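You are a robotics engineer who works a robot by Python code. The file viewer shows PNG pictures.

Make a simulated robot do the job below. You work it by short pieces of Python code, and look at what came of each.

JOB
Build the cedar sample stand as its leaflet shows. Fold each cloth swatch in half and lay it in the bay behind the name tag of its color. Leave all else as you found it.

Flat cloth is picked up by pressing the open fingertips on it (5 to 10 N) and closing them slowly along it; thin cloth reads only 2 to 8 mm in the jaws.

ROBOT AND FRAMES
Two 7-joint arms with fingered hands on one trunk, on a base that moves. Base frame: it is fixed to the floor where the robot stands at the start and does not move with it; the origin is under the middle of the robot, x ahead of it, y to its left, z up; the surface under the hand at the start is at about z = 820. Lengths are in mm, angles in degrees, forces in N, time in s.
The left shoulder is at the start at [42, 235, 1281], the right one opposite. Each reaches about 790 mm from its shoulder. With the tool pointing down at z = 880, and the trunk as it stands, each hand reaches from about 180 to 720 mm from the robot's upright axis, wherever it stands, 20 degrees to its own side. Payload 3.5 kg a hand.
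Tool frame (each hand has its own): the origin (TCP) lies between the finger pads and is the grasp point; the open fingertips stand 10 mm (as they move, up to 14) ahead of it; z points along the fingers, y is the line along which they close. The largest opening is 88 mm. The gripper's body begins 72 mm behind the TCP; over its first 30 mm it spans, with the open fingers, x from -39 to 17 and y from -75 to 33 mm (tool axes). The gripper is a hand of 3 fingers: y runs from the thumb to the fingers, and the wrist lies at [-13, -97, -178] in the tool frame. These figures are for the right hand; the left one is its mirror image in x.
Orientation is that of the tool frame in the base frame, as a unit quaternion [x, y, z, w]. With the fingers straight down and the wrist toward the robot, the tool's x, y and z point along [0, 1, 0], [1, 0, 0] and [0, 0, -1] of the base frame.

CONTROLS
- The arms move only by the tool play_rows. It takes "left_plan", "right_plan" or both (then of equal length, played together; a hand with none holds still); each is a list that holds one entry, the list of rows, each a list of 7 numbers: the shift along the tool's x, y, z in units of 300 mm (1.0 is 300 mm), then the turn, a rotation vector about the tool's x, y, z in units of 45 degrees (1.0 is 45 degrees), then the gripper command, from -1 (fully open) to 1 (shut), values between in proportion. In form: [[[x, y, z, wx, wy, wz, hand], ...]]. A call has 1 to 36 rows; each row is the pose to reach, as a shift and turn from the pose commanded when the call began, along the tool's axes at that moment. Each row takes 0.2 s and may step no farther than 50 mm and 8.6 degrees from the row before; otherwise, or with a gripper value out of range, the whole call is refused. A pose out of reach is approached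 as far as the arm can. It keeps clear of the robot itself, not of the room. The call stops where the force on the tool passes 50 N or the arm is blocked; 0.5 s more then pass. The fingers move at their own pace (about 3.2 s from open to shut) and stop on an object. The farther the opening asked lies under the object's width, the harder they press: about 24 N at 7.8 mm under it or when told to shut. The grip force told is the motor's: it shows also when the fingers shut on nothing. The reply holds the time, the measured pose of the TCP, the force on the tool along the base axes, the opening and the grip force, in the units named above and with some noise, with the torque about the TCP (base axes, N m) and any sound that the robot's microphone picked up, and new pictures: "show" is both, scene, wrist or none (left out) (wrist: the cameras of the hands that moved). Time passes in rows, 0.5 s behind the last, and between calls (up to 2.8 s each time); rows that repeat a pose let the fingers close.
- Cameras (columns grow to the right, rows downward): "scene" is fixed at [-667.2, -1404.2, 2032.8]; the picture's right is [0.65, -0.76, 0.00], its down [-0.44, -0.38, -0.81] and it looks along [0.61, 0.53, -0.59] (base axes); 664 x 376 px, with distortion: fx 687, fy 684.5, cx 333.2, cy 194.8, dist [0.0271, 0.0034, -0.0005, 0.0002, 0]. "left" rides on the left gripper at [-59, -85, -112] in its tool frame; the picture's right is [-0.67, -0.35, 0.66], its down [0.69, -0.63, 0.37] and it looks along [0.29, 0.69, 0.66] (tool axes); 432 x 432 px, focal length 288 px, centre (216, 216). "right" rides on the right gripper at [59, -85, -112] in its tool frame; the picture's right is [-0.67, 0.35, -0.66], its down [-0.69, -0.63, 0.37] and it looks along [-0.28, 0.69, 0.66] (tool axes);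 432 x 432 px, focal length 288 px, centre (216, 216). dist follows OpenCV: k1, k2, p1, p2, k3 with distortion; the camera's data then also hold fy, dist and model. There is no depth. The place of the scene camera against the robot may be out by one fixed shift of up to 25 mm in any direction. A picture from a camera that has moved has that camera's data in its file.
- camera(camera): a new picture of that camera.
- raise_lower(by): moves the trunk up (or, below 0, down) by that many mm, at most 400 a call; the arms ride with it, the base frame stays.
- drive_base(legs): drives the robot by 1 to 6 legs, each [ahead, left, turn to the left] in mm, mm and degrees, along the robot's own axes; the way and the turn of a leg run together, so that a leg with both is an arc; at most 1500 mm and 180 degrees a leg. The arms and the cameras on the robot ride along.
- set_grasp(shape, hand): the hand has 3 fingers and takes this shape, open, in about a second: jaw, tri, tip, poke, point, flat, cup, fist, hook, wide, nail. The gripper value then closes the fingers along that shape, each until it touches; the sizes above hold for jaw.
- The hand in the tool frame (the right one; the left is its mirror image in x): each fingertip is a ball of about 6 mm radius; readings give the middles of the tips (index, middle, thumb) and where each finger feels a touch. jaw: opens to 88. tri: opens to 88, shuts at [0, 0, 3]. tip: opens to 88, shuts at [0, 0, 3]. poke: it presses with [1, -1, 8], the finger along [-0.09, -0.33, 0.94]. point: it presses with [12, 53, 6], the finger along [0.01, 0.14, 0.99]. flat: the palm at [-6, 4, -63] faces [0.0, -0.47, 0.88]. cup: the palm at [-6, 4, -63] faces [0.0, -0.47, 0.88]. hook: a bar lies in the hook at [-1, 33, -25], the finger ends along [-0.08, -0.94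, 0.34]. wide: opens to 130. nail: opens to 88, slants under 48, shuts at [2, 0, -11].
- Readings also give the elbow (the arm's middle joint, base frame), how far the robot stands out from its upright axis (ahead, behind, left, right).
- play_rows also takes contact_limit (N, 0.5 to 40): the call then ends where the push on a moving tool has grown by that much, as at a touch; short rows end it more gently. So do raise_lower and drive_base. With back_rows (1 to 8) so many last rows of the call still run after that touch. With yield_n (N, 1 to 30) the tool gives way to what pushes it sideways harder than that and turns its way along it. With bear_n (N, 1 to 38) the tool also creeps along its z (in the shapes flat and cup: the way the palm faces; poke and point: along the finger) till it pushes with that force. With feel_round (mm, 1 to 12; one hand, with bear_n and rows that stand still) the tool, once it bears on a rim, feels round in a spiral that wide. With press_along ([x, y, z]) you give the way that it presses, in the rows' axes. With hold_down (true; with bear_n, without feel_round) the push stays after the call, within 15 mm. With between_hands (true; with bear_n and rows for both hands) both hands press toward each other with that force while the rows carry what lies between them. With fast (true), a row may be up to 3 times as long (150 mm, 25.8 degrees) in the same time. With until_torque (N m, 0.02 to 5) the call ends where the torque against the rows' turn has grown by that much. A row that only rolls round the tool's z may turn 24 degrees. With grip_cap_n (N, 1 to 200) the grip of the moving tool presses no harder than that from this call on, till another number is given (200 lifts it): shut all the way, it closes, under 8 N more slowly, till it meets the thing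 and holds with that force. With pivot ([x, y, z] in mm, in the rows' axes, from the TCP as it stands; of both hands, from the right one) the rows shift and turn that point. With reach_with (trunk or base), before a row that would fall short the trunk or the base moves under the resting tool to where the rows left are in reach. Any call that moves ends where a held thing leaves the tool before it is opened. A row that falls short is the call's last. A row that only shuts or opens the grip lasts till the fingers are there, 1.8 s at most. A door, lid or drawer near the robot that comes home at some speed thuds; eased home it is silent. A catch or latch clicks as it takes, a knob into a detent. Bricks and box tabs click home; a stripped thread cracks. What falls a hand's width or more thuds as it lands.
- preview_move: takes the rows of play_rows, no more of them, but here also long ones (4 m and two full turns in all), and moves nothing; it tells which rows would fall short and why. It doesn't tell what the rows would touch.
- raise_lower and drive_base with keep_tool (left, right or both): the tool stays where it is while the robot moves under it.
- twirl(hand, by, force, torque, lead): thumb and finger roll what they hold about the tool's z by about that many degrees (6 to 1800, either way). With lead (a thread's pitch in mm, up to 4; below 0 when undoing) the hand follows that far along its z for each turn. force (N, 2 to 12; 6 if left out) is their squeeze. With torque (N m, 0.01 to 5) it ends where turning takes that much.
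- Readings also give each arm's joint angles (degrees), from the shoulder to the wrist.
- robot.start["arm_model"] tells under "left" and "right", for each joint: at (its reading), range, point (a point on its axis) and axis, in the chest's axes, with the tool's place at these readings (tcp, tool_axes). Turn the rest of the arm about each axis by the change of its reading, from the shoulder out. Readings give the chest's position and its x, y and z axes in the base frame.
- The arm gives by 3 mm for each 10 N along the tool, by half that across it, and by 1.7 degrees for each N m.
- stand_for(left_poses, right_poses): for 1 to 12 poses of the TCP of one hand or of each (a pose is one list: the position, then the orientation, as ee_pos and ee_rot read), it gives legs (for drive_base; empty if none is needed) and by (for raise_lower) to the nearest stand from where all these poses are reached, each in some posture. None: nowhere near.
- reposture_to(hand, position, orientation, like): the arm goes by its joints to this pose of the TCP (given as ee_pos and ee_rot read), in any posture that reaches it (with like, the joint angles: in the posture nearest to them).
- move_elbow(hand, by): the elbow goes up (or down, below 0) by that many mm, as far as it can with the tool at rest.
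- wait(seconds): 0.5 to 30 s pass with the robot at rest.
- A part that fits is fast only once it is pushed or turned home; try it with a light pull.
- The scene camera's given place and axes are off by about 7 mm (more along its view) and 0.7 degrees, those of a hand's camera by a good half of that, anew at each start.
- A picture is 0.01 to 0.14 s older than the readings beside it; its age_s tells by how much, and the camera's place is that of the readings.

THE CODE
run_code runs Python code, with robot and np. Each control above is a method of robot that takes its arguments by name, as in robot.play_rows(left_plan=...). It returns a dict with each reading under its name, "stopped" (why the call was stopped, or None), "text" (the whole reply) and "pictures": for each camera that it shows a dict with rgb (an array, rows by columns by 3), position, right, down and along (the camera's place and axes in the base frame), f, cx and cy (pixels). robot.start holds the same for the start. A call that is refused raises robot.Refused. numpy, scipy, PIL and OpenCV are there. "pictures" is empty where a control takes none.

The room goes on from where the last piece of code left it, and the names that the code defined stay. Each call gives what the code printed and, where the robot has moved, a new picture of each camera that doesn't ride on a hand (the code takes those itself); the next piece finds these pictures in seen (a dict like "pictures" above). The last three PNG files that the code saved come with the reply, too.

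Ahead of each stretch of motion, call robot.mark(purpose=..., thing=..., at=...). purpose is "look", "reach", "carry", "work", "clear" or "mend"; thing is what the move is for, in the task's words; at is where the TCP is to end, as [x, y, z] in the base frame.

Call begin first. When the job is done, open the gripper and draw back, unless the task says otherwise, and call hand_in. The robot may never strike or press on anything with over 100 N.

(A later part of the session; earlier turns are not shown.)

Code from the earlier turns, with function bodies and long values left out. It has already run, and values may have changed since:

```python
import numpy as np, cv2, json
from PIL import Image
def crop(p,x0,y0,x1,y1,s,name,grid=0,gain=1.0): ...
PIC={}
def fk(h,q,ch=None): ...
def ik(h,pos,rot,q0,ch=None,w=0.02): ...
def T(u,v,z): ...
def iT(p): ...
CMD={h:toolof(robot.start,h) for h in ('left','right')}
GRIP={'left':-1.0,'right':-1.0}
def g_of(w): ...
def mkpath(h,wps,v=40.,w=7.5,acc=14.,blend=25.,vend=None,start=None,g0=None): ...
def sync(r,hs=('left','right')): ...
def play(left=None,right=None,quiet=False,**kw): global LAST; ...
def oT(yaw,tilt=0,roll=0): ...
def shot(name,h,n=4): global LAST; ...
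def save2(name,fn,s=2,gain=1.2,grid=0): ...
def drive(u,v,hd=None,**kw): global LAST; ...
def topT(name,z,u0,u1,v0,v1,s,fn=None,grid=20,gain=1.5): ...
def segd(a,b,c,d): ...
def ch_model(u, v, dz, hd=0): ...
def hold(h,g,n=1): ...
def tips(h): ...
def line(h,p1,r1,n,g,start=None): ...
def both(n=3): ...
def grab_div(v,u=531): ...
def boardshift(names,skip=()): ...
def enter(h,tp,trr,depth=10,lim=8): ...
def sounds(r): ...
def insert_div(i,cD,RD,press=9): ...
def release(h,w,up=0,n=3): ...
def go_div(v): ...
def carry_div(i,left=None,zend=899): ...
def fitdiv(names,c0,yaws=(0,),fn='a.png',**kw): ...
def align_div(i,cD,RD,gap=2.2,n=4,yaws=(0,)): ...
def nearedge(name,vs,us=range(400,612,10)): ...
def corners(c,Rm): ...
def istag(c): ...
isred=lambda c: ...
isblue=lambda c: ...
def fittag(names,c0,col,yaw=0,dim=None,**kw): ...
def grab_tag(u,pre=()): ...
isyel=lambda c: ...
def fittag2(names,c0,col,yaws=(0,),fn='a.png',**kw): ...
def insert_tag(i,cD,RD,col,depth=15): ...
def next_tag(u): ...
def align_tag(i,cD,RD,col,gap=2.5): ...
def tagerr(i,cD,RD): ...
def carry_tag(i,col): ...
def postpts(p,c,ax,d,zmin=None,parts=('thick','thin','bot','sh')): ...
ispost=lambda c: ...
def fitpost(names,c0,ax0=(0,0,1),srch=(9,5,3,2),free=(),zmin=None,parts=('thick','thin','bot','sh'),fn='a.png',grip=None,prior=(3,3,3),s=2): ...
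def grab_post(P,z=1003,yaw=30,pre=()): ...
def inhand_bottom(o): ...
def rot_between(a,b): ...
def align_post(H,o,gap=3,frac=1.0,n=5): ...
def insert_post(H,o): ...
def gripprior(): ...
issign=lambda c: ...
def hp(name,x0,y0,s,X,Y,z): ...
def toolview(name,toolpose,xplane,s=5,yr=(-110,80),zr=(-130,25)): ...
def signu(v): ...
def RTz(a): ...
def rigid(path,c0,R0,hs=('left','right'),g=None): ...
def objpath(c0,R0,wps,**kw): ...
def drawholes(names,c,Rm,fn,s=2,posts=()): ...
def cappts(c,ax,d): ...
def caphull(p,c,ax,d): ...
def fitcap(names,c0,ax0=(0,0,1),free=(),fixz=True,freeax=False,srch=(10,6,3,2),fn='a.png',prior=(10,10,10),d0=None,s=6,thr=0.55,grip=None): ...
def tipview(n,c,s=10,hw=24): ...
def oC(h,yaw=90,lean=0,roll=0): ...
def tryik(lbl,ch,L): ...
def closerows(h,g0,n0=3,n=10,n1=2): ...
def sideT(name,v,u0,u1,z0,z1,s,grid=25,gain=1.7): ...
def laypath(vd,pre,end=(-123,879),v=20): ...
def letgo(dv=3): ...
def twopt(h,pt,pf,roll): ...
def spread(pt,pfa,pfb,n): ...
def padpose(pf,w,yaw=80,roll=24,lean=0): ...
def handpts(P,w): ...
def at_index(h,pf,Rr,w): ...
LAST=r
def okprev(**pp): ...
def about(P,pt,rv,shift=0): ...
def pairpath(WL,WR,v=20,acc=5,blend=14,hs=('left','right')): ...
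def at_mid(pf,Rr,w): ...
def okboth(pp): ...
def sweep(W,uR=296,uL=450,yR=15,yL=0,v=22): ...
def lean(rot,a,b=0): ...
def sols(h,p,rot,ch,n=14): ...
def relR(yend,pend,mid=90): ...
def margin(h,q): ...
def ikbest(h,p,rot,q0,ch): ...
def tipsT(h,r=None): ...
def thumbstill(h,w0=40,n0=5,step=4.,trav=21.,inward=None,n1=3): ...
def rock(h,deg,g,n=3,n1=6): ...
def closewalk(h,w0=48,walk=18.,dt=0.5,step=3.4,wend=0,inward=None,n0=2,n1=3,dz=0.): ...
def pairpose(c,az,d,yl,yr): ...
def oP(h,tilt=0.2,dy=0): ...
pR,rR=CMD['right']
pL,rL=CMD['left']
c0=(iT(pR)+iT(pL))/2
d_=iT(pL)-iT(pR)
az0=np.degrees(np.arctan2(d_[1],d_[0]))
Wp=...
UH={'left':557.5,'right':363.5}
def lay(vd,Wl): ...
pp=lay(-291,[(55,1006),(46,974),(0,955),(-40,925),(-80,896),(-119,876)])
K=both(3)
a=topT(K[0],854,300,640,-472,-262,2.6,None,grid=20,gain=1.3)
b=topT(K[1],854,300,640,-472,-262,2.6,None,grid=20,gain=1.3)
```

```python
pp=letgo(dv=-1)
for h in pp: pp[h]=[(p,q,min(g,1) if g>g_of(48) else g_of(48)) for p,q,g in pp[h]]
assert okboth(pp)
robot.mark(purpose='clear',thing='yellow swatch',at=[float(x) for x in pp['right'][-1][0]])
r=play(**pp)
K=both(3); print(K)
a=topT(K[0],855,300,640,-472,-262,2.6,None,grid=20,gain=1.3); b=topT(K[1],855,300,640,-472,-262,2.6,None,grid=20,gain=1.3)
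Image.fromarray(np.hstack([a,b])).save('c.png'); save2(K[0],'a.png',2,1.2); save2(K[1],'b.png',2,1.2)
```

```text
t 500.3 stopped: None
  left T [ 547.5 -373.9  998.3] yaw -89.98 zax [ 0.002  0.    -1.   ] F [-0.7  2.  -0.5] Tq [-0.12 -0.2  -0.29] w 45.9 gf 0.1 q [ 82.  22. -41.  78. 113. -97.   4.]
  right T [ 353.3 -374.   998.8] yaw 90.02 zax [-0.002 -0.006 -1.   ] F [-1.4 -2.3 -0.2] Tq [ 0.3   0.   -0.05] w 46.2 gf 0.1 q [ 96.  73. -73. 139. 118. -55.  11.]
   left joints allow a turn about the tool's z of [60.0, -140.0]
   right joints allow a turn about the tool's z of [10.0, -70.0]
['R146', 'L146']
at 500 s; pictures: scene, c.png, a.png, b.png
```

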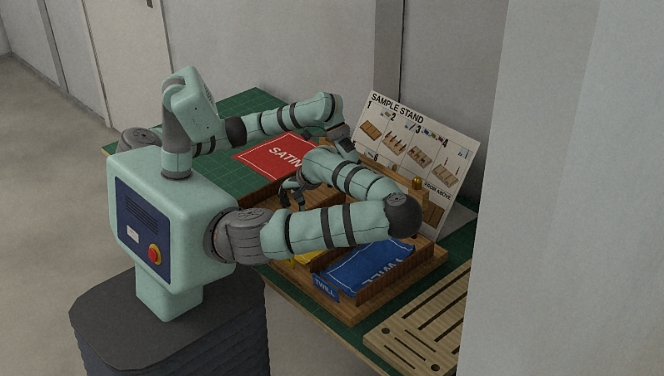

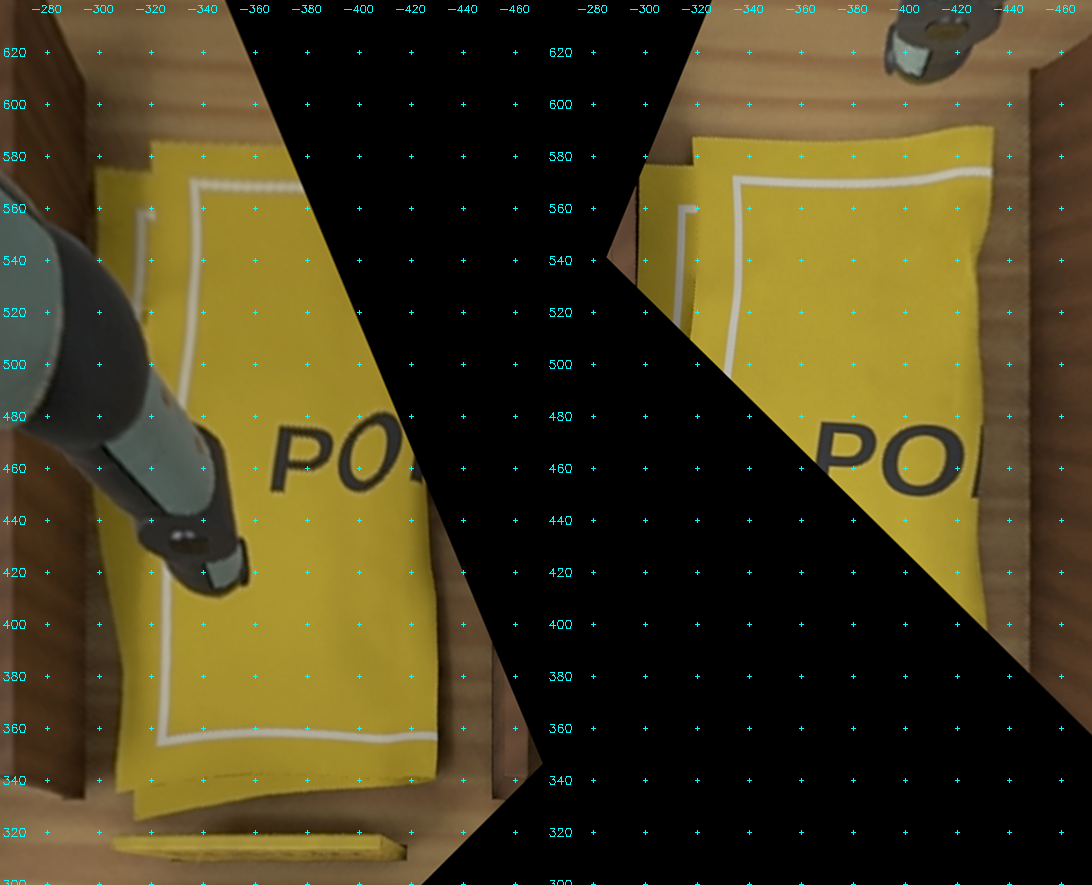

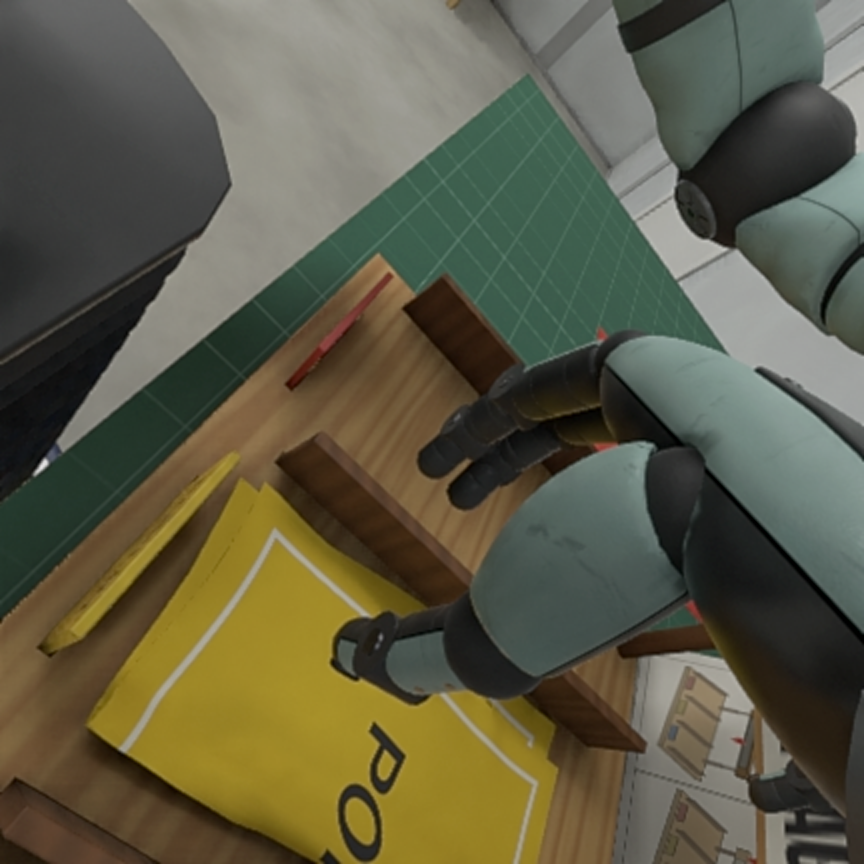

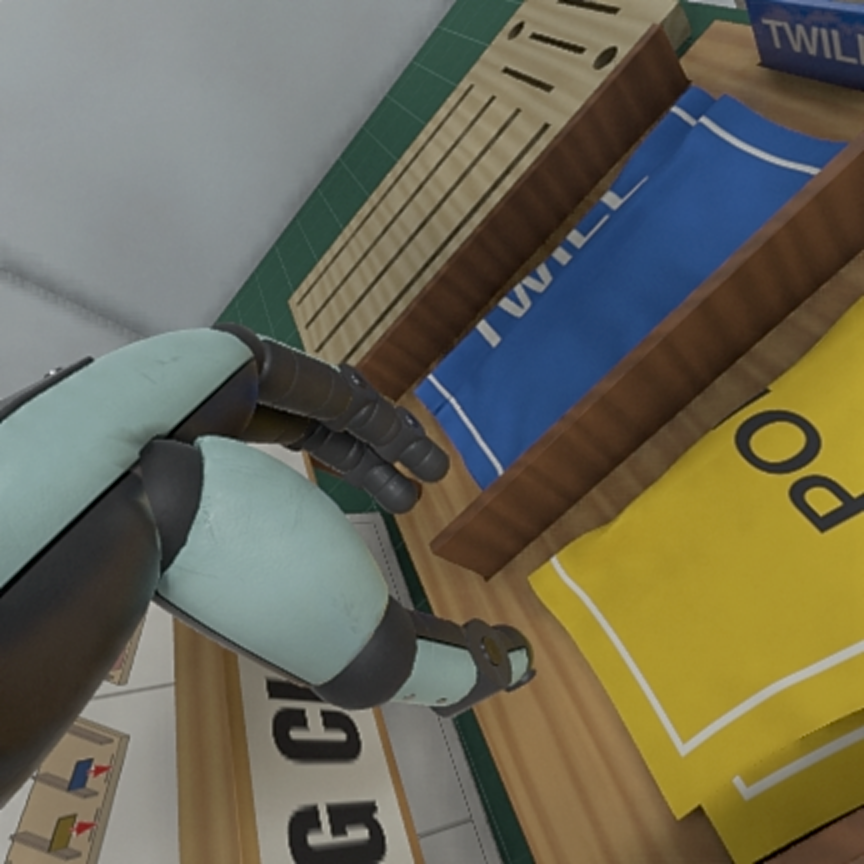

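```python
qL=np.array(LAST['left_joint angles']); qR=np.array(LAST['right_joint angles'])
print(LAST['trunk travel left (down, up)'],LAST['stands out'])
qL0=np.array([70,10,-45,40,100,-85,-11.]); qR0=np.array([76,30,-84,90,75,-51,24.])
for dz in (-240,-290,-330):
  for bv in (-40,20,80):
    ch=ch_model(50,bv,dz)
    o=[]
    for yw,rl in ((90,0),(80,0),(80,4),(90,6)):
        q,e=ikbest('left',T(772,74,829),oC('left',yw,0,rl),qL0,ch); o.append((round(e,1),round(q[3])))
    q2,e2=ikbest('right',T(577,62,829),oC('right'),qR0,ch); pts=fk('right',q2,ch)[2]
    q,e=ikbest('left',T(772,57,829),oC('left',80,0,4),qL0,ch); pl=fk('left',q,ch)[2]
    print(dz,bv,o,'R',np.round(q2),round(e2,1),'elb',np.round(iT(pts[3])),'Lelb',np.round(iT(pl[3])))
def pose7(p,q): return [float(x) for x in p]+[float(x) for x in q.as_quat()]
for yw,rl in ((90,0),(80,0),(80,5)):
    print(yw,rl,robot.stand_for(left_poses=[pose7(T(772,57,828),oC('left',yw,0,rl)),pose7(T(770,74,828),oC('left',yw,0,rl))],right_poses=[pose7(T(577,62,828),oC('right'))])['text'])
```

```text
[-207.0, 247.0] [580.0, 260.0, 320.0, 520.0]
-240 -40 [(np.float64(23.2), 11), (np.float64(11.3), 11), (np.float64(2.6), 11), (np.float64(10.2), 11)] R [ 93.  27. -63.  79. 114. -73.  -4.] 0.0 elb [ 461. -290.  981.] Lelb [ 464.  175. 1016.]
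-240 20 [(np.float64(26.9), 11), (np.float64(15.1), 11), (np.float64(6.5), 11), (np.float64(14.0), 11)] R [ 91.  38. -64.  88. 118. -71.  -6.] 0.0 elb [ 453. -287.  988.] Lelb [ 461.  204. 1017.]
-240 80 [(np.float64(34.6), 11), (np.float64(23.0), 11), (np.float64(14.5), 11), (np.float64(22.0), 11)] R [ 83.  45. -56.  93. 119. -78.  -8.] 0.0 elb [ 434. -273.  969.] Lelb [ 454.  235. 1016.]
-290 -40 [(np.float64(13.5), 11), (np.float64(1.6), 12), (np.float64(0.0), 32), (np.float64(0.5), 13)] R [ 98.  29. -58.  83. 116. -80.   4.] 0.0 elb [ 477. -293.  948.] Lelb [478. 217. 962.]
-290 20 [(np.float64(17.2), 11), (np.float64(5.3), 11), (np.float64(0.0), 26), (np.float64(4.2), 11)] R [ 94.  39. -55.  92. 119. -82.   3.] 0.0 elb [ 468. -287.  941.] Lelb [478. 225. 979.]
-290 80 [(np.float64(24.9), 11), (np.float64(13.2), 11), (np.float64(4.7), 11), (np.float64(12.2), 11)] R [  79.   37.  -34.   97.  119. -104.    8.] 0.0 elb [ 447. -247.  876.] Lelb [468. 234. 992.]
-330 -40 [(np.float64(8.0), 11), (np.float64(0.0), 27), (np.float64(0.0), 39), (np.float64(0.0), 29)] R [103.  30. -54.  85. 119. -86.  10.] 0.0 elb [ 490. -291.  922.] Lelb [489. 229. 929.]
-330 20 [(np.float64(11.7), 11), (np.float64(0.2), 15), (np.float64(0.0), 34), (np.float64(0.1), 20)] R [  91.   33.  -39.   93.  119. -101.   15.] 0.0 elb [ 480. -264.  873.] Lelb [490. 247. 944.]
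-330 80 [(np.float64(19.4), 11), (np.float64(7.8), 11), (np.float64(0.1), 18), (np.float64(6.8), 11)] R [  82.   33.  -25.   98.  124. -117.   19.] 0.0 elb [ 465. -226.  833.] Lelb [477. 233. 972.]
90 0 legs: [[150.0, 450.0, 0.0]]
by: -100.0
80 0 legs: [[150.0, 450.0, 0.0]]
by: -100.0
80 5 legs: [[150.0, 450.0, 0.0]]
by: -100.0
at 500 s; pictures: scene
```

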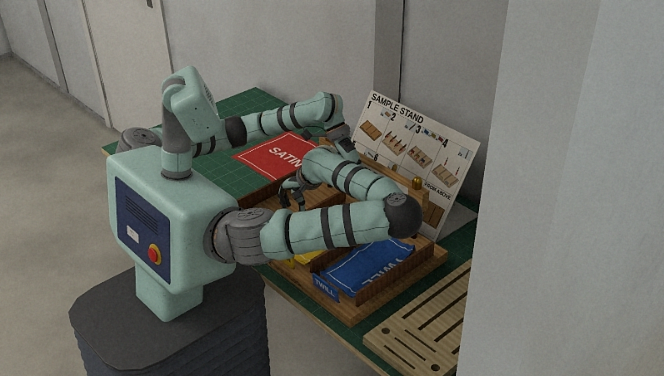

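```python
qLa=np.array([74,12,-45,66,100,-85,-11.]); qRa=np.array([90,40,-80,100,100,-55,20.])
for bv in (-80,-110,-140):
    ch=ch_model(36,bv,-130); print('base v',bv)
    for h,p,rr in (('right',T(570,30,831),oT(90,-4)),('right',T(570,20,900),oT(90,-4)),('right',T(362,62,829),oC('right')),('right',T(362,50,1000),oC('right')),('right',T(363,-242,876),oC('right')),('right',T(353,-200,998),oC('right')),('left',T(545,200,1000),oC('left')),('left',T(557,75,829),oC('left')),('left',T(557,-242,876),oC('left'))):
        q,e=ik(h,p,rr,qLa if h=='left' else qRa,ch); pts=fk(h,q,ch)[2]
        d=min(segd(pts[i],pts[j],T(621,-169,1015),T(621,-169,955)) for i,j in ((2,3),(3,4),(4,5)))
        print('  ',h,np.round(iT(p)),np.round(q),round(e,1),'m',round(margin(h,q)),'elb',np.round(iT(pts[3])),'sign',round(d))
```

```text
base v -80
   right [570.  30. 831.] [ 84.  14. -71.  55. 114. -66. -23.] 0.0 m 37 elb [ 405. -276. 1059.] sign 95
   right [570.  20. 900.] [ 90.  20. -70.  63. 119. -71. -16.] 0.0 m 43 elb [ 415. -298. 1098.] sign 111
   right [362.  62. 829.] [ 82.  21. -83. 105.  76. -54.  31.] 0.0 m 39 elb [ 406. -317. 1052.] sign 214
   right [ 362.   50. 1000.] [105.  31. -75. 114. 103. -58.  34.] 0.0 m 30 elb [ 415. -331. 1196.] sign 274
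   right [ 363. -242.  876.] [ 70.  84. -79. 136. 109. -44. -21.] 0.0 m 8 elb [ 256. -581. 1152.] sign 301
   right [ 353. -200.  998.] [ 86.  84. -67. 141. 126. -57.  -3.] 0.0 m 3 elb [ 270. -567. 1198.] sign 328
   left [ 545.  200. 1000.] [  60.   66.  -27.   86.  146. -111.  -21.] 0.0 m 18 elb [ 302.  391. 1086.] sign 498
   left [557.  75. 829.] [ 51.  42. -33.  84. 114. -94. -28.] 0.0 m 50 elb [321. 313. 976.] sign 345
   left [ 557. -242.  876.] [ 79.   2. -46.  52.  97. -80. -15.] 0.0 m 25 elb [ 387.   75. 1032.] sign 69
base v -110
   right [570.  30. 831.] [ 86.   7. -70.  46. 115. -66. -25.] 0.0 m 30 elb [ 399. -270. 1060.] sign 98
   right [570.  20. 900.] [ 91.  14. -69.  56. 119. -71. -16.] 0.0 m 37 elb [ 412. -295. 1098.] sign 112
   right [362.  62. 829.] [ 84.  16. -84.  99.  77. -54.  31.] 0.0 m 39 elb [ 405. -316. 1055.] sign 215
   right [ 362.   50. 1000.] [107.  26. -76. 108. 103. -58.  34.] 0.0 m 36 elb [ 415. -331. 1195.] sign 274
   right [ 363. -242.  876.] [ 73.  78. -80. 136. 102. -44. -11.] 0.0 m 8 elb [ 283. -596. 1142.] sign 301
   right [ 353. -200.  998.] [ 89.  77. -68. 140. 120. -57.   6.] 0.0 m 4 elb [ 302. -576. 1194.] sign 328
   left [ 545.  200. 1000.] [  59.   68.  -26.   83.  149. -114.  -24.] 0.0 m 15 elb [ 293.  368. 1091.] sign 498
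   left [557.  75. 829.] [ 49.  44. -31.  83. 117. -95. -31.] 0.0 m 47 elb [312. 296. 978.] sign 345
   left [ 557. -242.  876.] [ 76.   8. -46.  60.  98. -83. -13.] 0.0 m 31 elb [ 389.   76. 1020.] sign 69
base v -140
   right [570.  30. 831.] [ 88.  -1. -68.  34. 116. -67. -29.] 0.1 m 22 elb [ 385. -257. 1064.] sign 102
   right [570.  20. 900.] [ 93.   7. -68.  47. 119. -72. -18.] 0.0 m 30 elb [ 404. -289. 1098.] sign 114
   right [362.  62. 829.] [ 86.  10. -84.  93.  79. -53.  30.] 0.0 m 33 elb [ 402. -316. 1059.] sign 217
   right [ 362.   50. 1000.] [108.  21. -76. 102. 103. -59.  33.] 0.0 m 42 elb [ 413. -331. 1194.] sign 274
   right [ 363. -242.  876.] [ 75.  72. -81. 136.  96. -46.  -1.] 0.0 m 8 elb [ 308. -607. 1132.] sign 301
   right [ 353. -200.  998.] [ 92.  70. -70. 139. 115. -57.  13.] 0.0 m 5 elb [ 330. -581. 1193.] sign 328
   left [ 545.  200. 1000.] [  58.   70.  -26.   79.  152. -117.  -27.] 0.0 m 12 elb [ 286.  344. 1095.] sign 498
   left [557.  75. 829.] [ 48.  47. -28.  82. 120. -98. -34.] 0.0 m 44 elb [304. 278. 981.] sign 345
   left [ 557. -242.  876.] [ 73.  12. -45.  67.  99. -85. -11.] 0.0 m 35 elb [ 390.   75. 1012.] sign 69
at 500 s; pictures: none, as the robot has not moved
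```

```python
robot.mark(purpose='reach',thing='red swatch',at=[float(x) for x in T(356,-179,998)])
r=drive(36,-108)
shot('S28','scene',4); crop(PIC['S28'],200,100,480,340,4,'a.png',0,1.4)
g48=g_of(48); QD=oT(90,-4)
pL_=mkpath('left',[(T(540,20,1003),oC('left'),g48),(T(535,190,1000),oC('left'),g48)],v=40,acc=12,blend=20)
pR_=mkpath('right',[(T(375,-50,995),oC('right'),g48),(T(450,15,975),oT(90,-2),g48),(T(555,29,905),QD,g48),(T(570,30,860),QD,g48)],v=30,acc=7,blend=35)
pp={'left':pL_,'right':pR_}; print(len(pL_),len(pR_))
for i in range(0,len(pR_),2): print(np.round(iT(pL_[min(i,len(pL_)-1)][0])),np.round(iT(pR_[i][0])))
print(okboth(pp))
```

```text
t 502.0 stopped: None
  left T [ 548.5 -183.6  997.9] yaw -90.10 zax [-0.     0.004 -1.   ] F [0.6 2.4 0.8] Tq [-0.16 -0.01 -0.26] w 45.9 gf 0.0 q [ 82.  22. -41.  78. 113. -97.   4.]
  right T [ 354.2 -182.6  997.4] yaw 89.90 zax [-0.004  0.006 -1.   ] F [-1.3 -1.6  1.9] Tq [ 0.06  0.05 -0.17] w 46.4 gf 0.0 q [ 95.  73. -73. 139. 117. -55.  10.]
robot T [  29.1 -108.6    0. ] -5.9 chest [  56.6 -114.1 1129.4] [0.9815, -0.0973, -0.1652]
12 18
[ 548. -172.  998.] [ 355. -176.  997.]
[ 546. -114. 1000.] [ 360. -145.  997.]
[ 542.  -36. 1002.] [368. -92. 996.]
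[ 539.   42. 1003.] [388. -42. 991.]
[ 537.  121. 1001.] [427.  -5. 981.]
[ 535.  178. 1000.] [472.  17. 960.]
[ 535.  190. 1000.] [519.  24. 929.]
[ 535.  190. 1000.] [555.  29. 894.]
[ 535.  190. 1000.] [568.  30. 866.]
True
at 502 s; pictures: scene, a.png
```

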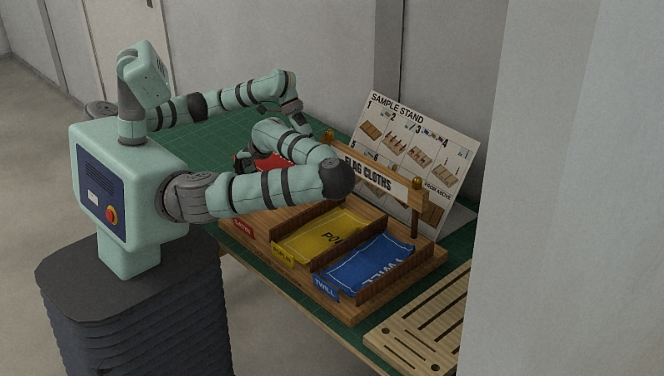

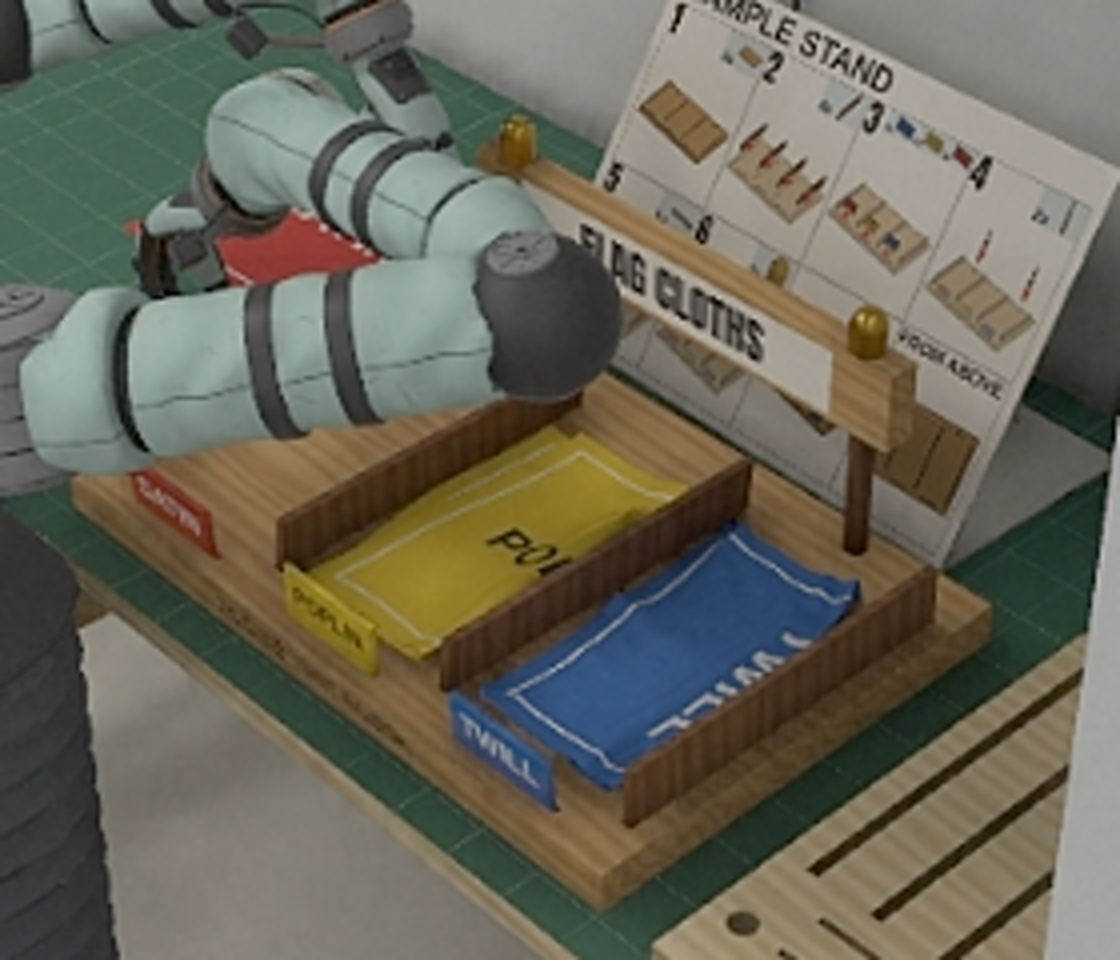

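```python
pR_=mkpath('right',[(T(375,-50,995),oC('right'),g48),(T(450,15,975),oT(90,-2),g48),(T(555,29,905),QD,g48),(T(570,30,862),QD,g48),(T(570,30,831),QD,g48)],v=30,acc=5,blend=28)
pp={'left':pL_,'right':pR_}; assert okboth(pp)
q=np.array(LAST['right_joint angles']); dm=[]
for p,rr,g in pR_:
    q,e=ik('right',p,rr,q); pts=fk('right',q)[2]; dm.append(round(min(segd(pts[i],pts[j],a,b) for i,j in ((2,3),(3,4),(4,5)) for a,b in ((T(621,-169,1015),T(621,-169,955)),(T(622,-201,1049),T(622,-201,1015))))))
print(dm); assert min(dm)>85
robot.mark(purpose='reach',thing='red swatch',at=[float(x) for x in pR_[-1][0]])
r=play(**pp); tips('right')
K=both(3); print(K)
a=topT(K[0],821,300,830,-110,230,1.6,None,grid=20,gain=1.3); b=topT(K[1],821,300,830,-110,230,1.6,None,grid=20,gain=1.3)
Image.fromarray(np.hstack([a,b])).save('c.png'); save2(K[0],'a.png',2,1.2)
```

```text
[293, 289, 284, 279, 274, 268, 258, 243, 226, 209, 192, 172, 152, 135, 122, 110, 102, 98, 97, 97]
t 507.1 stopped: None
  left T [535.6 192.8 998.3] yaw -90.10 zax [ 0.002 -0.006 -1.   ] F [0.2 0.7 0.1] Tq [-0.13 -0.04 -0.21] w 45.9 gf 0.0 q [  56.   66.  -22.   86.  148. -116.  -20.]
  right T [570.5  34.3 832.3] yaw 90.01 zax [-0.002 -0.07  -0.998] F [-0.2 -2.4  7.4] Tq [0.33 0.33 0.14] w 48.1 gf 0.0 q [ 88.   7. -73.  46. 118. -65. -25.]
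   left joints allow a turn about the tool's z of [20.0, -150.0]
   right joints allow a turn about the tool's z of [100.0, -10.0]
right tips [[5.1, 29.6, 2.8], [-9.0, 30.4, 2.4], [-0.2, -31.1, 2.5]] []
['R147', 'L147']
at 507 s; pictures: scene, c.png, a.png
```

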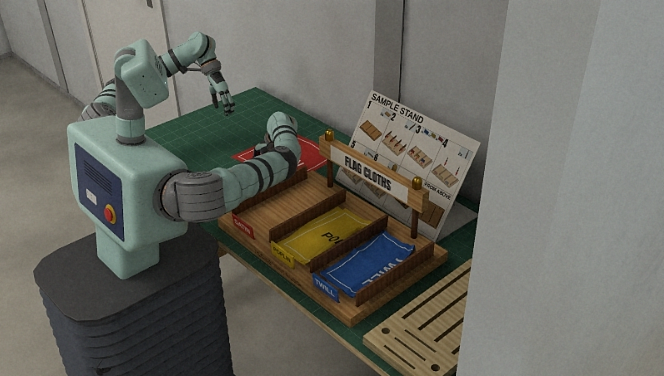

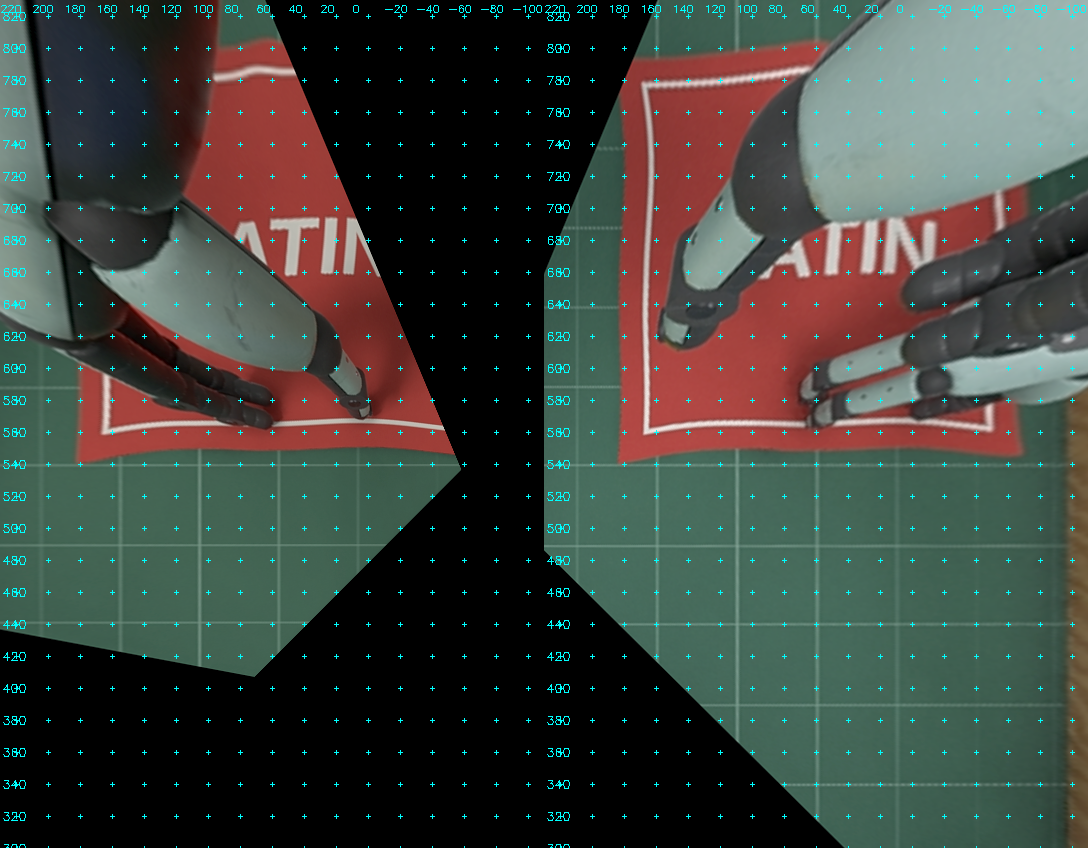

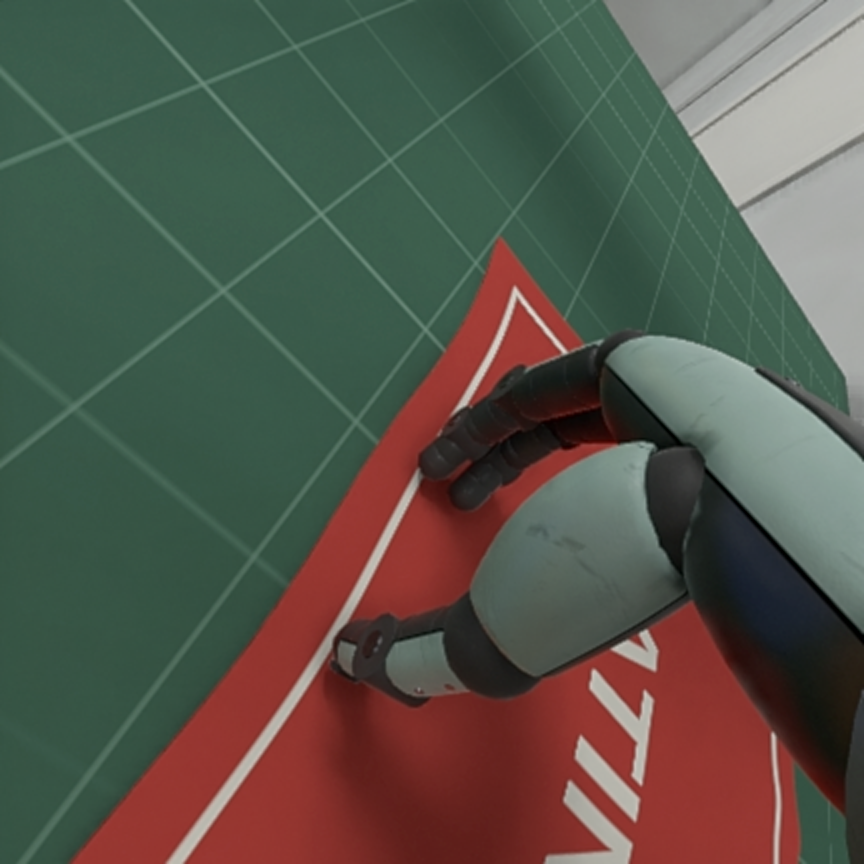

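```python
p0,r0=CMD['right']
p=mkpath('right',[(p0+T(-20,0,0.8),r0,g48),(p0+T(-220,0,1.0),r0,g48)],v=17,acc=3,blend=5)
p+=[(p0+T(-220,0,4),r0,g48),(p0+T(-220,1,11),oT(90,-3),g48),(p0+T(-219,6,18),oT(90,-1.5),g48),(p0+T(-218,14,22),oP('right'),g48)]
print(len(p)); assert okprev(right=p)
robot.mark(purpose='work',thing='red swatch',at=[float(x) for x in p[-1][0]])
r=play(right=p); sync(LAST)
K=both(3); print(K); shot('S29','scene',4)
a=topT(K[0],821,290,630,-110,230,2.3,None,grid=20,gain=1.3); b=topT(K[1],821,290,630,-110,230,2.3,None,grid=20,gain=1.3)
Image.fromarray(np.hstack([a,b])).save('c.png'); save2(K[1],'a.png',2,1.2)
```

```text
22
t 512.5 stopped: None
  right T [351.8  46.9 851.8] yaw 89.79 zax [ 0.002 -0.002 -1.   ] F [-1.  -2.8  0. ] Tq [ 0.49 -0.07 -0.29] w 48.6 gf 0.0 q [ 93.  20. -88. 107.  77. -49.  39.]
   right joints allow a turn about the tool's z of [90.0, -110.0]
['R148', 'L148']
at 513 s; pictures: scene, c.png, a.png
```

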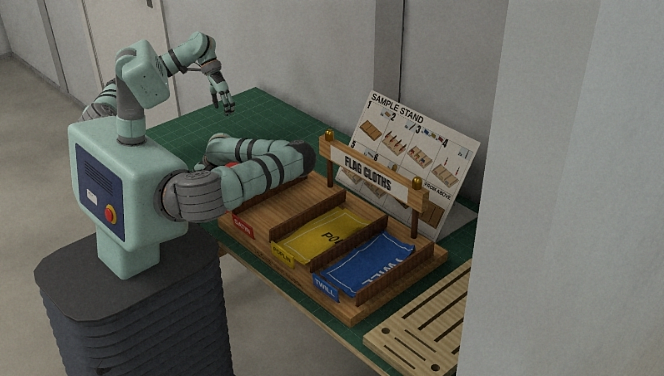

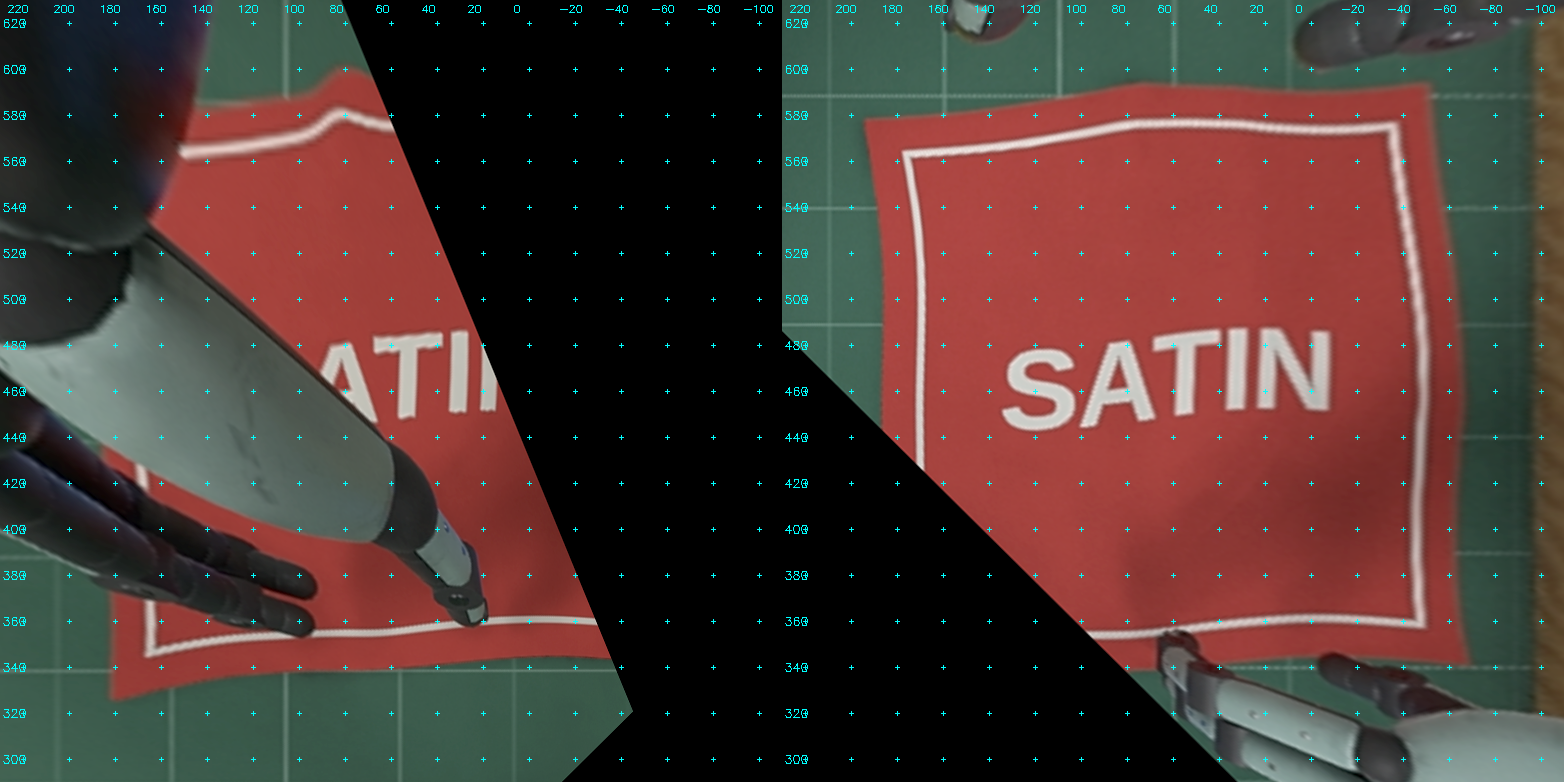

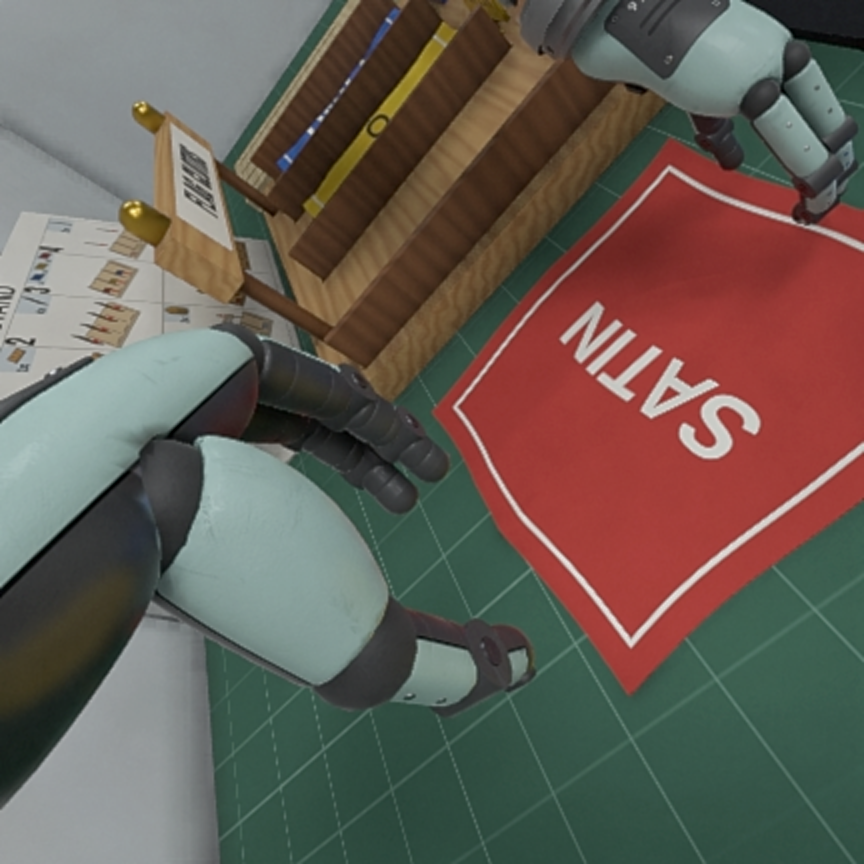

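```python
PL,PR=T(560,64.5,831.5),T(362,62,831.5); QL,QR=oP('left',0.0,4),oP('right',0.3,4)
pL_=mkpath('left',[(PL+T(-1,8,55),QL,g48),(PL,QL,g48)],v=28,acc=5,blend=22)
pR_=mkpath('right',[(PR+T(-1,-1,10),QR,g48),(PR,QR,g48)],v=6,acc=2,blend=5)
pR_=hold('right',g48,len(pL_)-len(pR_))+pR_
pp={'left':pL_,'right':pR_}; print(len(pL_),len(pR_)); assert okboth(pp)
robot.mark(purpose='reach',thing='red swatch',at=[float(x) for x in PL])
r=play(**pp)
robot.mark(purpose='work',thing='red swatch',at=[float(x) for x in PL])
r=play(left=hold('left',GRIP['left'],8),right=hold('right',GRIP['right'],8),bear_n=9); tips('left'); tips('right')
K=both(3); print(K); KR0=K
a=topT(K[0],821,290,630,-110,230,2.3,None,grid=20,gain=1.3); b=topT(K[1],821,290,630,-110,230,2.3,None,grid=20,gain=1.3)
Image.fromarray(np.hstack([a,b])).save('c.png')
```

```text
13 13
t 515.6 stopped: None
  left T [559.7  65.2 831.5] yaw -86.09 zax [ 0.006  0.001 -1.   ] F [0.8 1.5 1.3] Tq [-0.07  0.05 -0.13] w 45.9 gf 0.1 q [ 48.  42. -27.  86. 112. -96. -25.]
  right T [362.2  61.9 831.7] yaw 93.91 zax [-0.006  0.003 -1.   ] F [-1.2 -2.8  1.9] Tq [ 0.1  -0.16 -0.05] w 48.6 gf 0.1 q [ 91.  17. -89.  99.  82. -45.  25.]
   left joints allow a turn about the tool's z of [210.0, -110.0]
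   right joints allow a turn about the tool's z of [100.0, -90.0]
t 517.4 stopped: None
  left T [560.   65.  830.1] yaw -86.09 zax [ 0.006 -0.001 -1.   ] F [-0.5  2.   9.2] Tq [-0.05  0.02 -0.14] w 47.8 gf 0.1 q [ 48.  42. -27.  85. 112. -96. -26.]
  right T [362.2  61.9 830.3] yaw 93.91 zax [-0.004  0.006 -1.   ] F [-1.1 -0.3  7.8] Tq [ 0.04  0.03 -0.01] w 48.1 gf 0.0 q [ 91.  16. -89.  99.  82. -45.  25.]
   left_mean force [-0.03, 1.67, 7.68]
   right_mean force [-0.89, -0.58, 7.67]
   left joints allow a turn about the tool's z of [210.0, -110.0]
   right joints allow a turn about the tool's z of [100.0, -90.0]
left tips [[-5.5, 29.1, 2.5], [8.4, 29.3, 3.4], [0.1, -30.7, 3.1]] []
right tips [[5.1, 29.6, 2.8], [-9.2, 30.1, 2.6], [0.3, -31.0, 2.4]] []
['R149', 'L149']
at 517 s; pictures: scene, c.png
```

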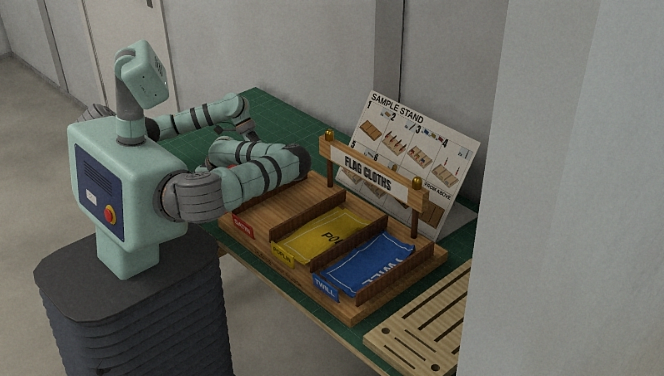

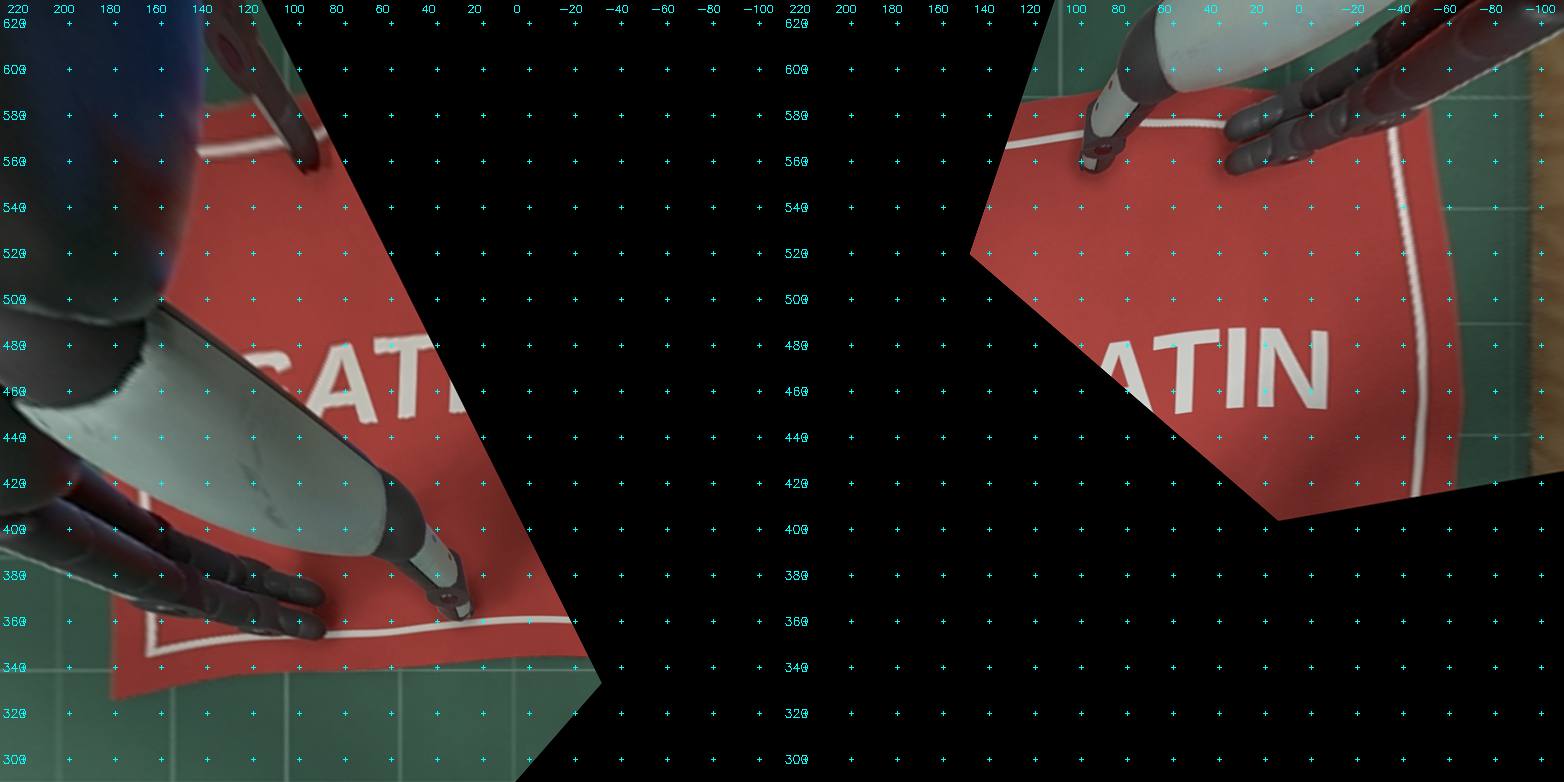

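```python
pp={'left':closewalk('left',dt=0.15,walk=17,inward=T(-1.0,0,0),dz=0.4),'right':closewalk('right',dt=0.0,walk=17,inward=T(1.0,0,0),dz=0.5)}
assert okboth(pp)
robot.mark(purpose='work',thing='red swatch',at=[float(x) for x in pp['right'][-1][0]])
r=play(**pp,grip_cap_n=14); tips('left'); tips('right')
K=both(3); print(K)
a=topT(K[0],821,290,630,-110,230,2.3,None,grid=20,gain=1.3); b=topT(K[1],821,290,630,-110,230,2.3,None,grid=20,gain=1.3)
Image.fromarray(np.hstack([a,b])).save('c.png'); save2(K[0],'a.png',2,1.4); save2(K[1],'b.png',2,1.4)
```

```text
t 521.6 stopped: None
  left T [558.2  80.6 829.9] yaw -85.74 zax [ 0.002 -0.004 -1.   ] F [-0.2 -1.4  7.8] Tq [-0.2  -0.32 -0.07] w 10.3 gf 14.0 q [ 47.  43. -26.  85. 114. -96. -27.]
  right T [363.9  45.5 830.3] yaw 93.91 zax [-0.005  0.01  -1.   ] F [-0.8  2.3  7.5] Tq [0.23 0.11 0.18] w 7.3 gf 14.3 q [ 90.  20. -89. 102.  81. -44.  25.]
   left_mean force [-0.57, -1.58, 7.4]
   right_mean force [0.19, 2.89, 7.18]
   left joints allow a turn about the tool's z of [210.0, -130.0]
   right joints allow a turn about the tool's z of [100.0, -100.0]
left tips [[-5.6, 10.3, 3.6], [8.9, 11.5, 1.7], [-1.3, -1.8, 0.5]] []
right tips [[5.6, 10.6, 2.1], [-9.9, 9.3, 1.4], [1.7, -1.0, 0.2]] []
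['R150', 'L150']
at 522 s; pictures: scene, c.png, a.png, b.png
```

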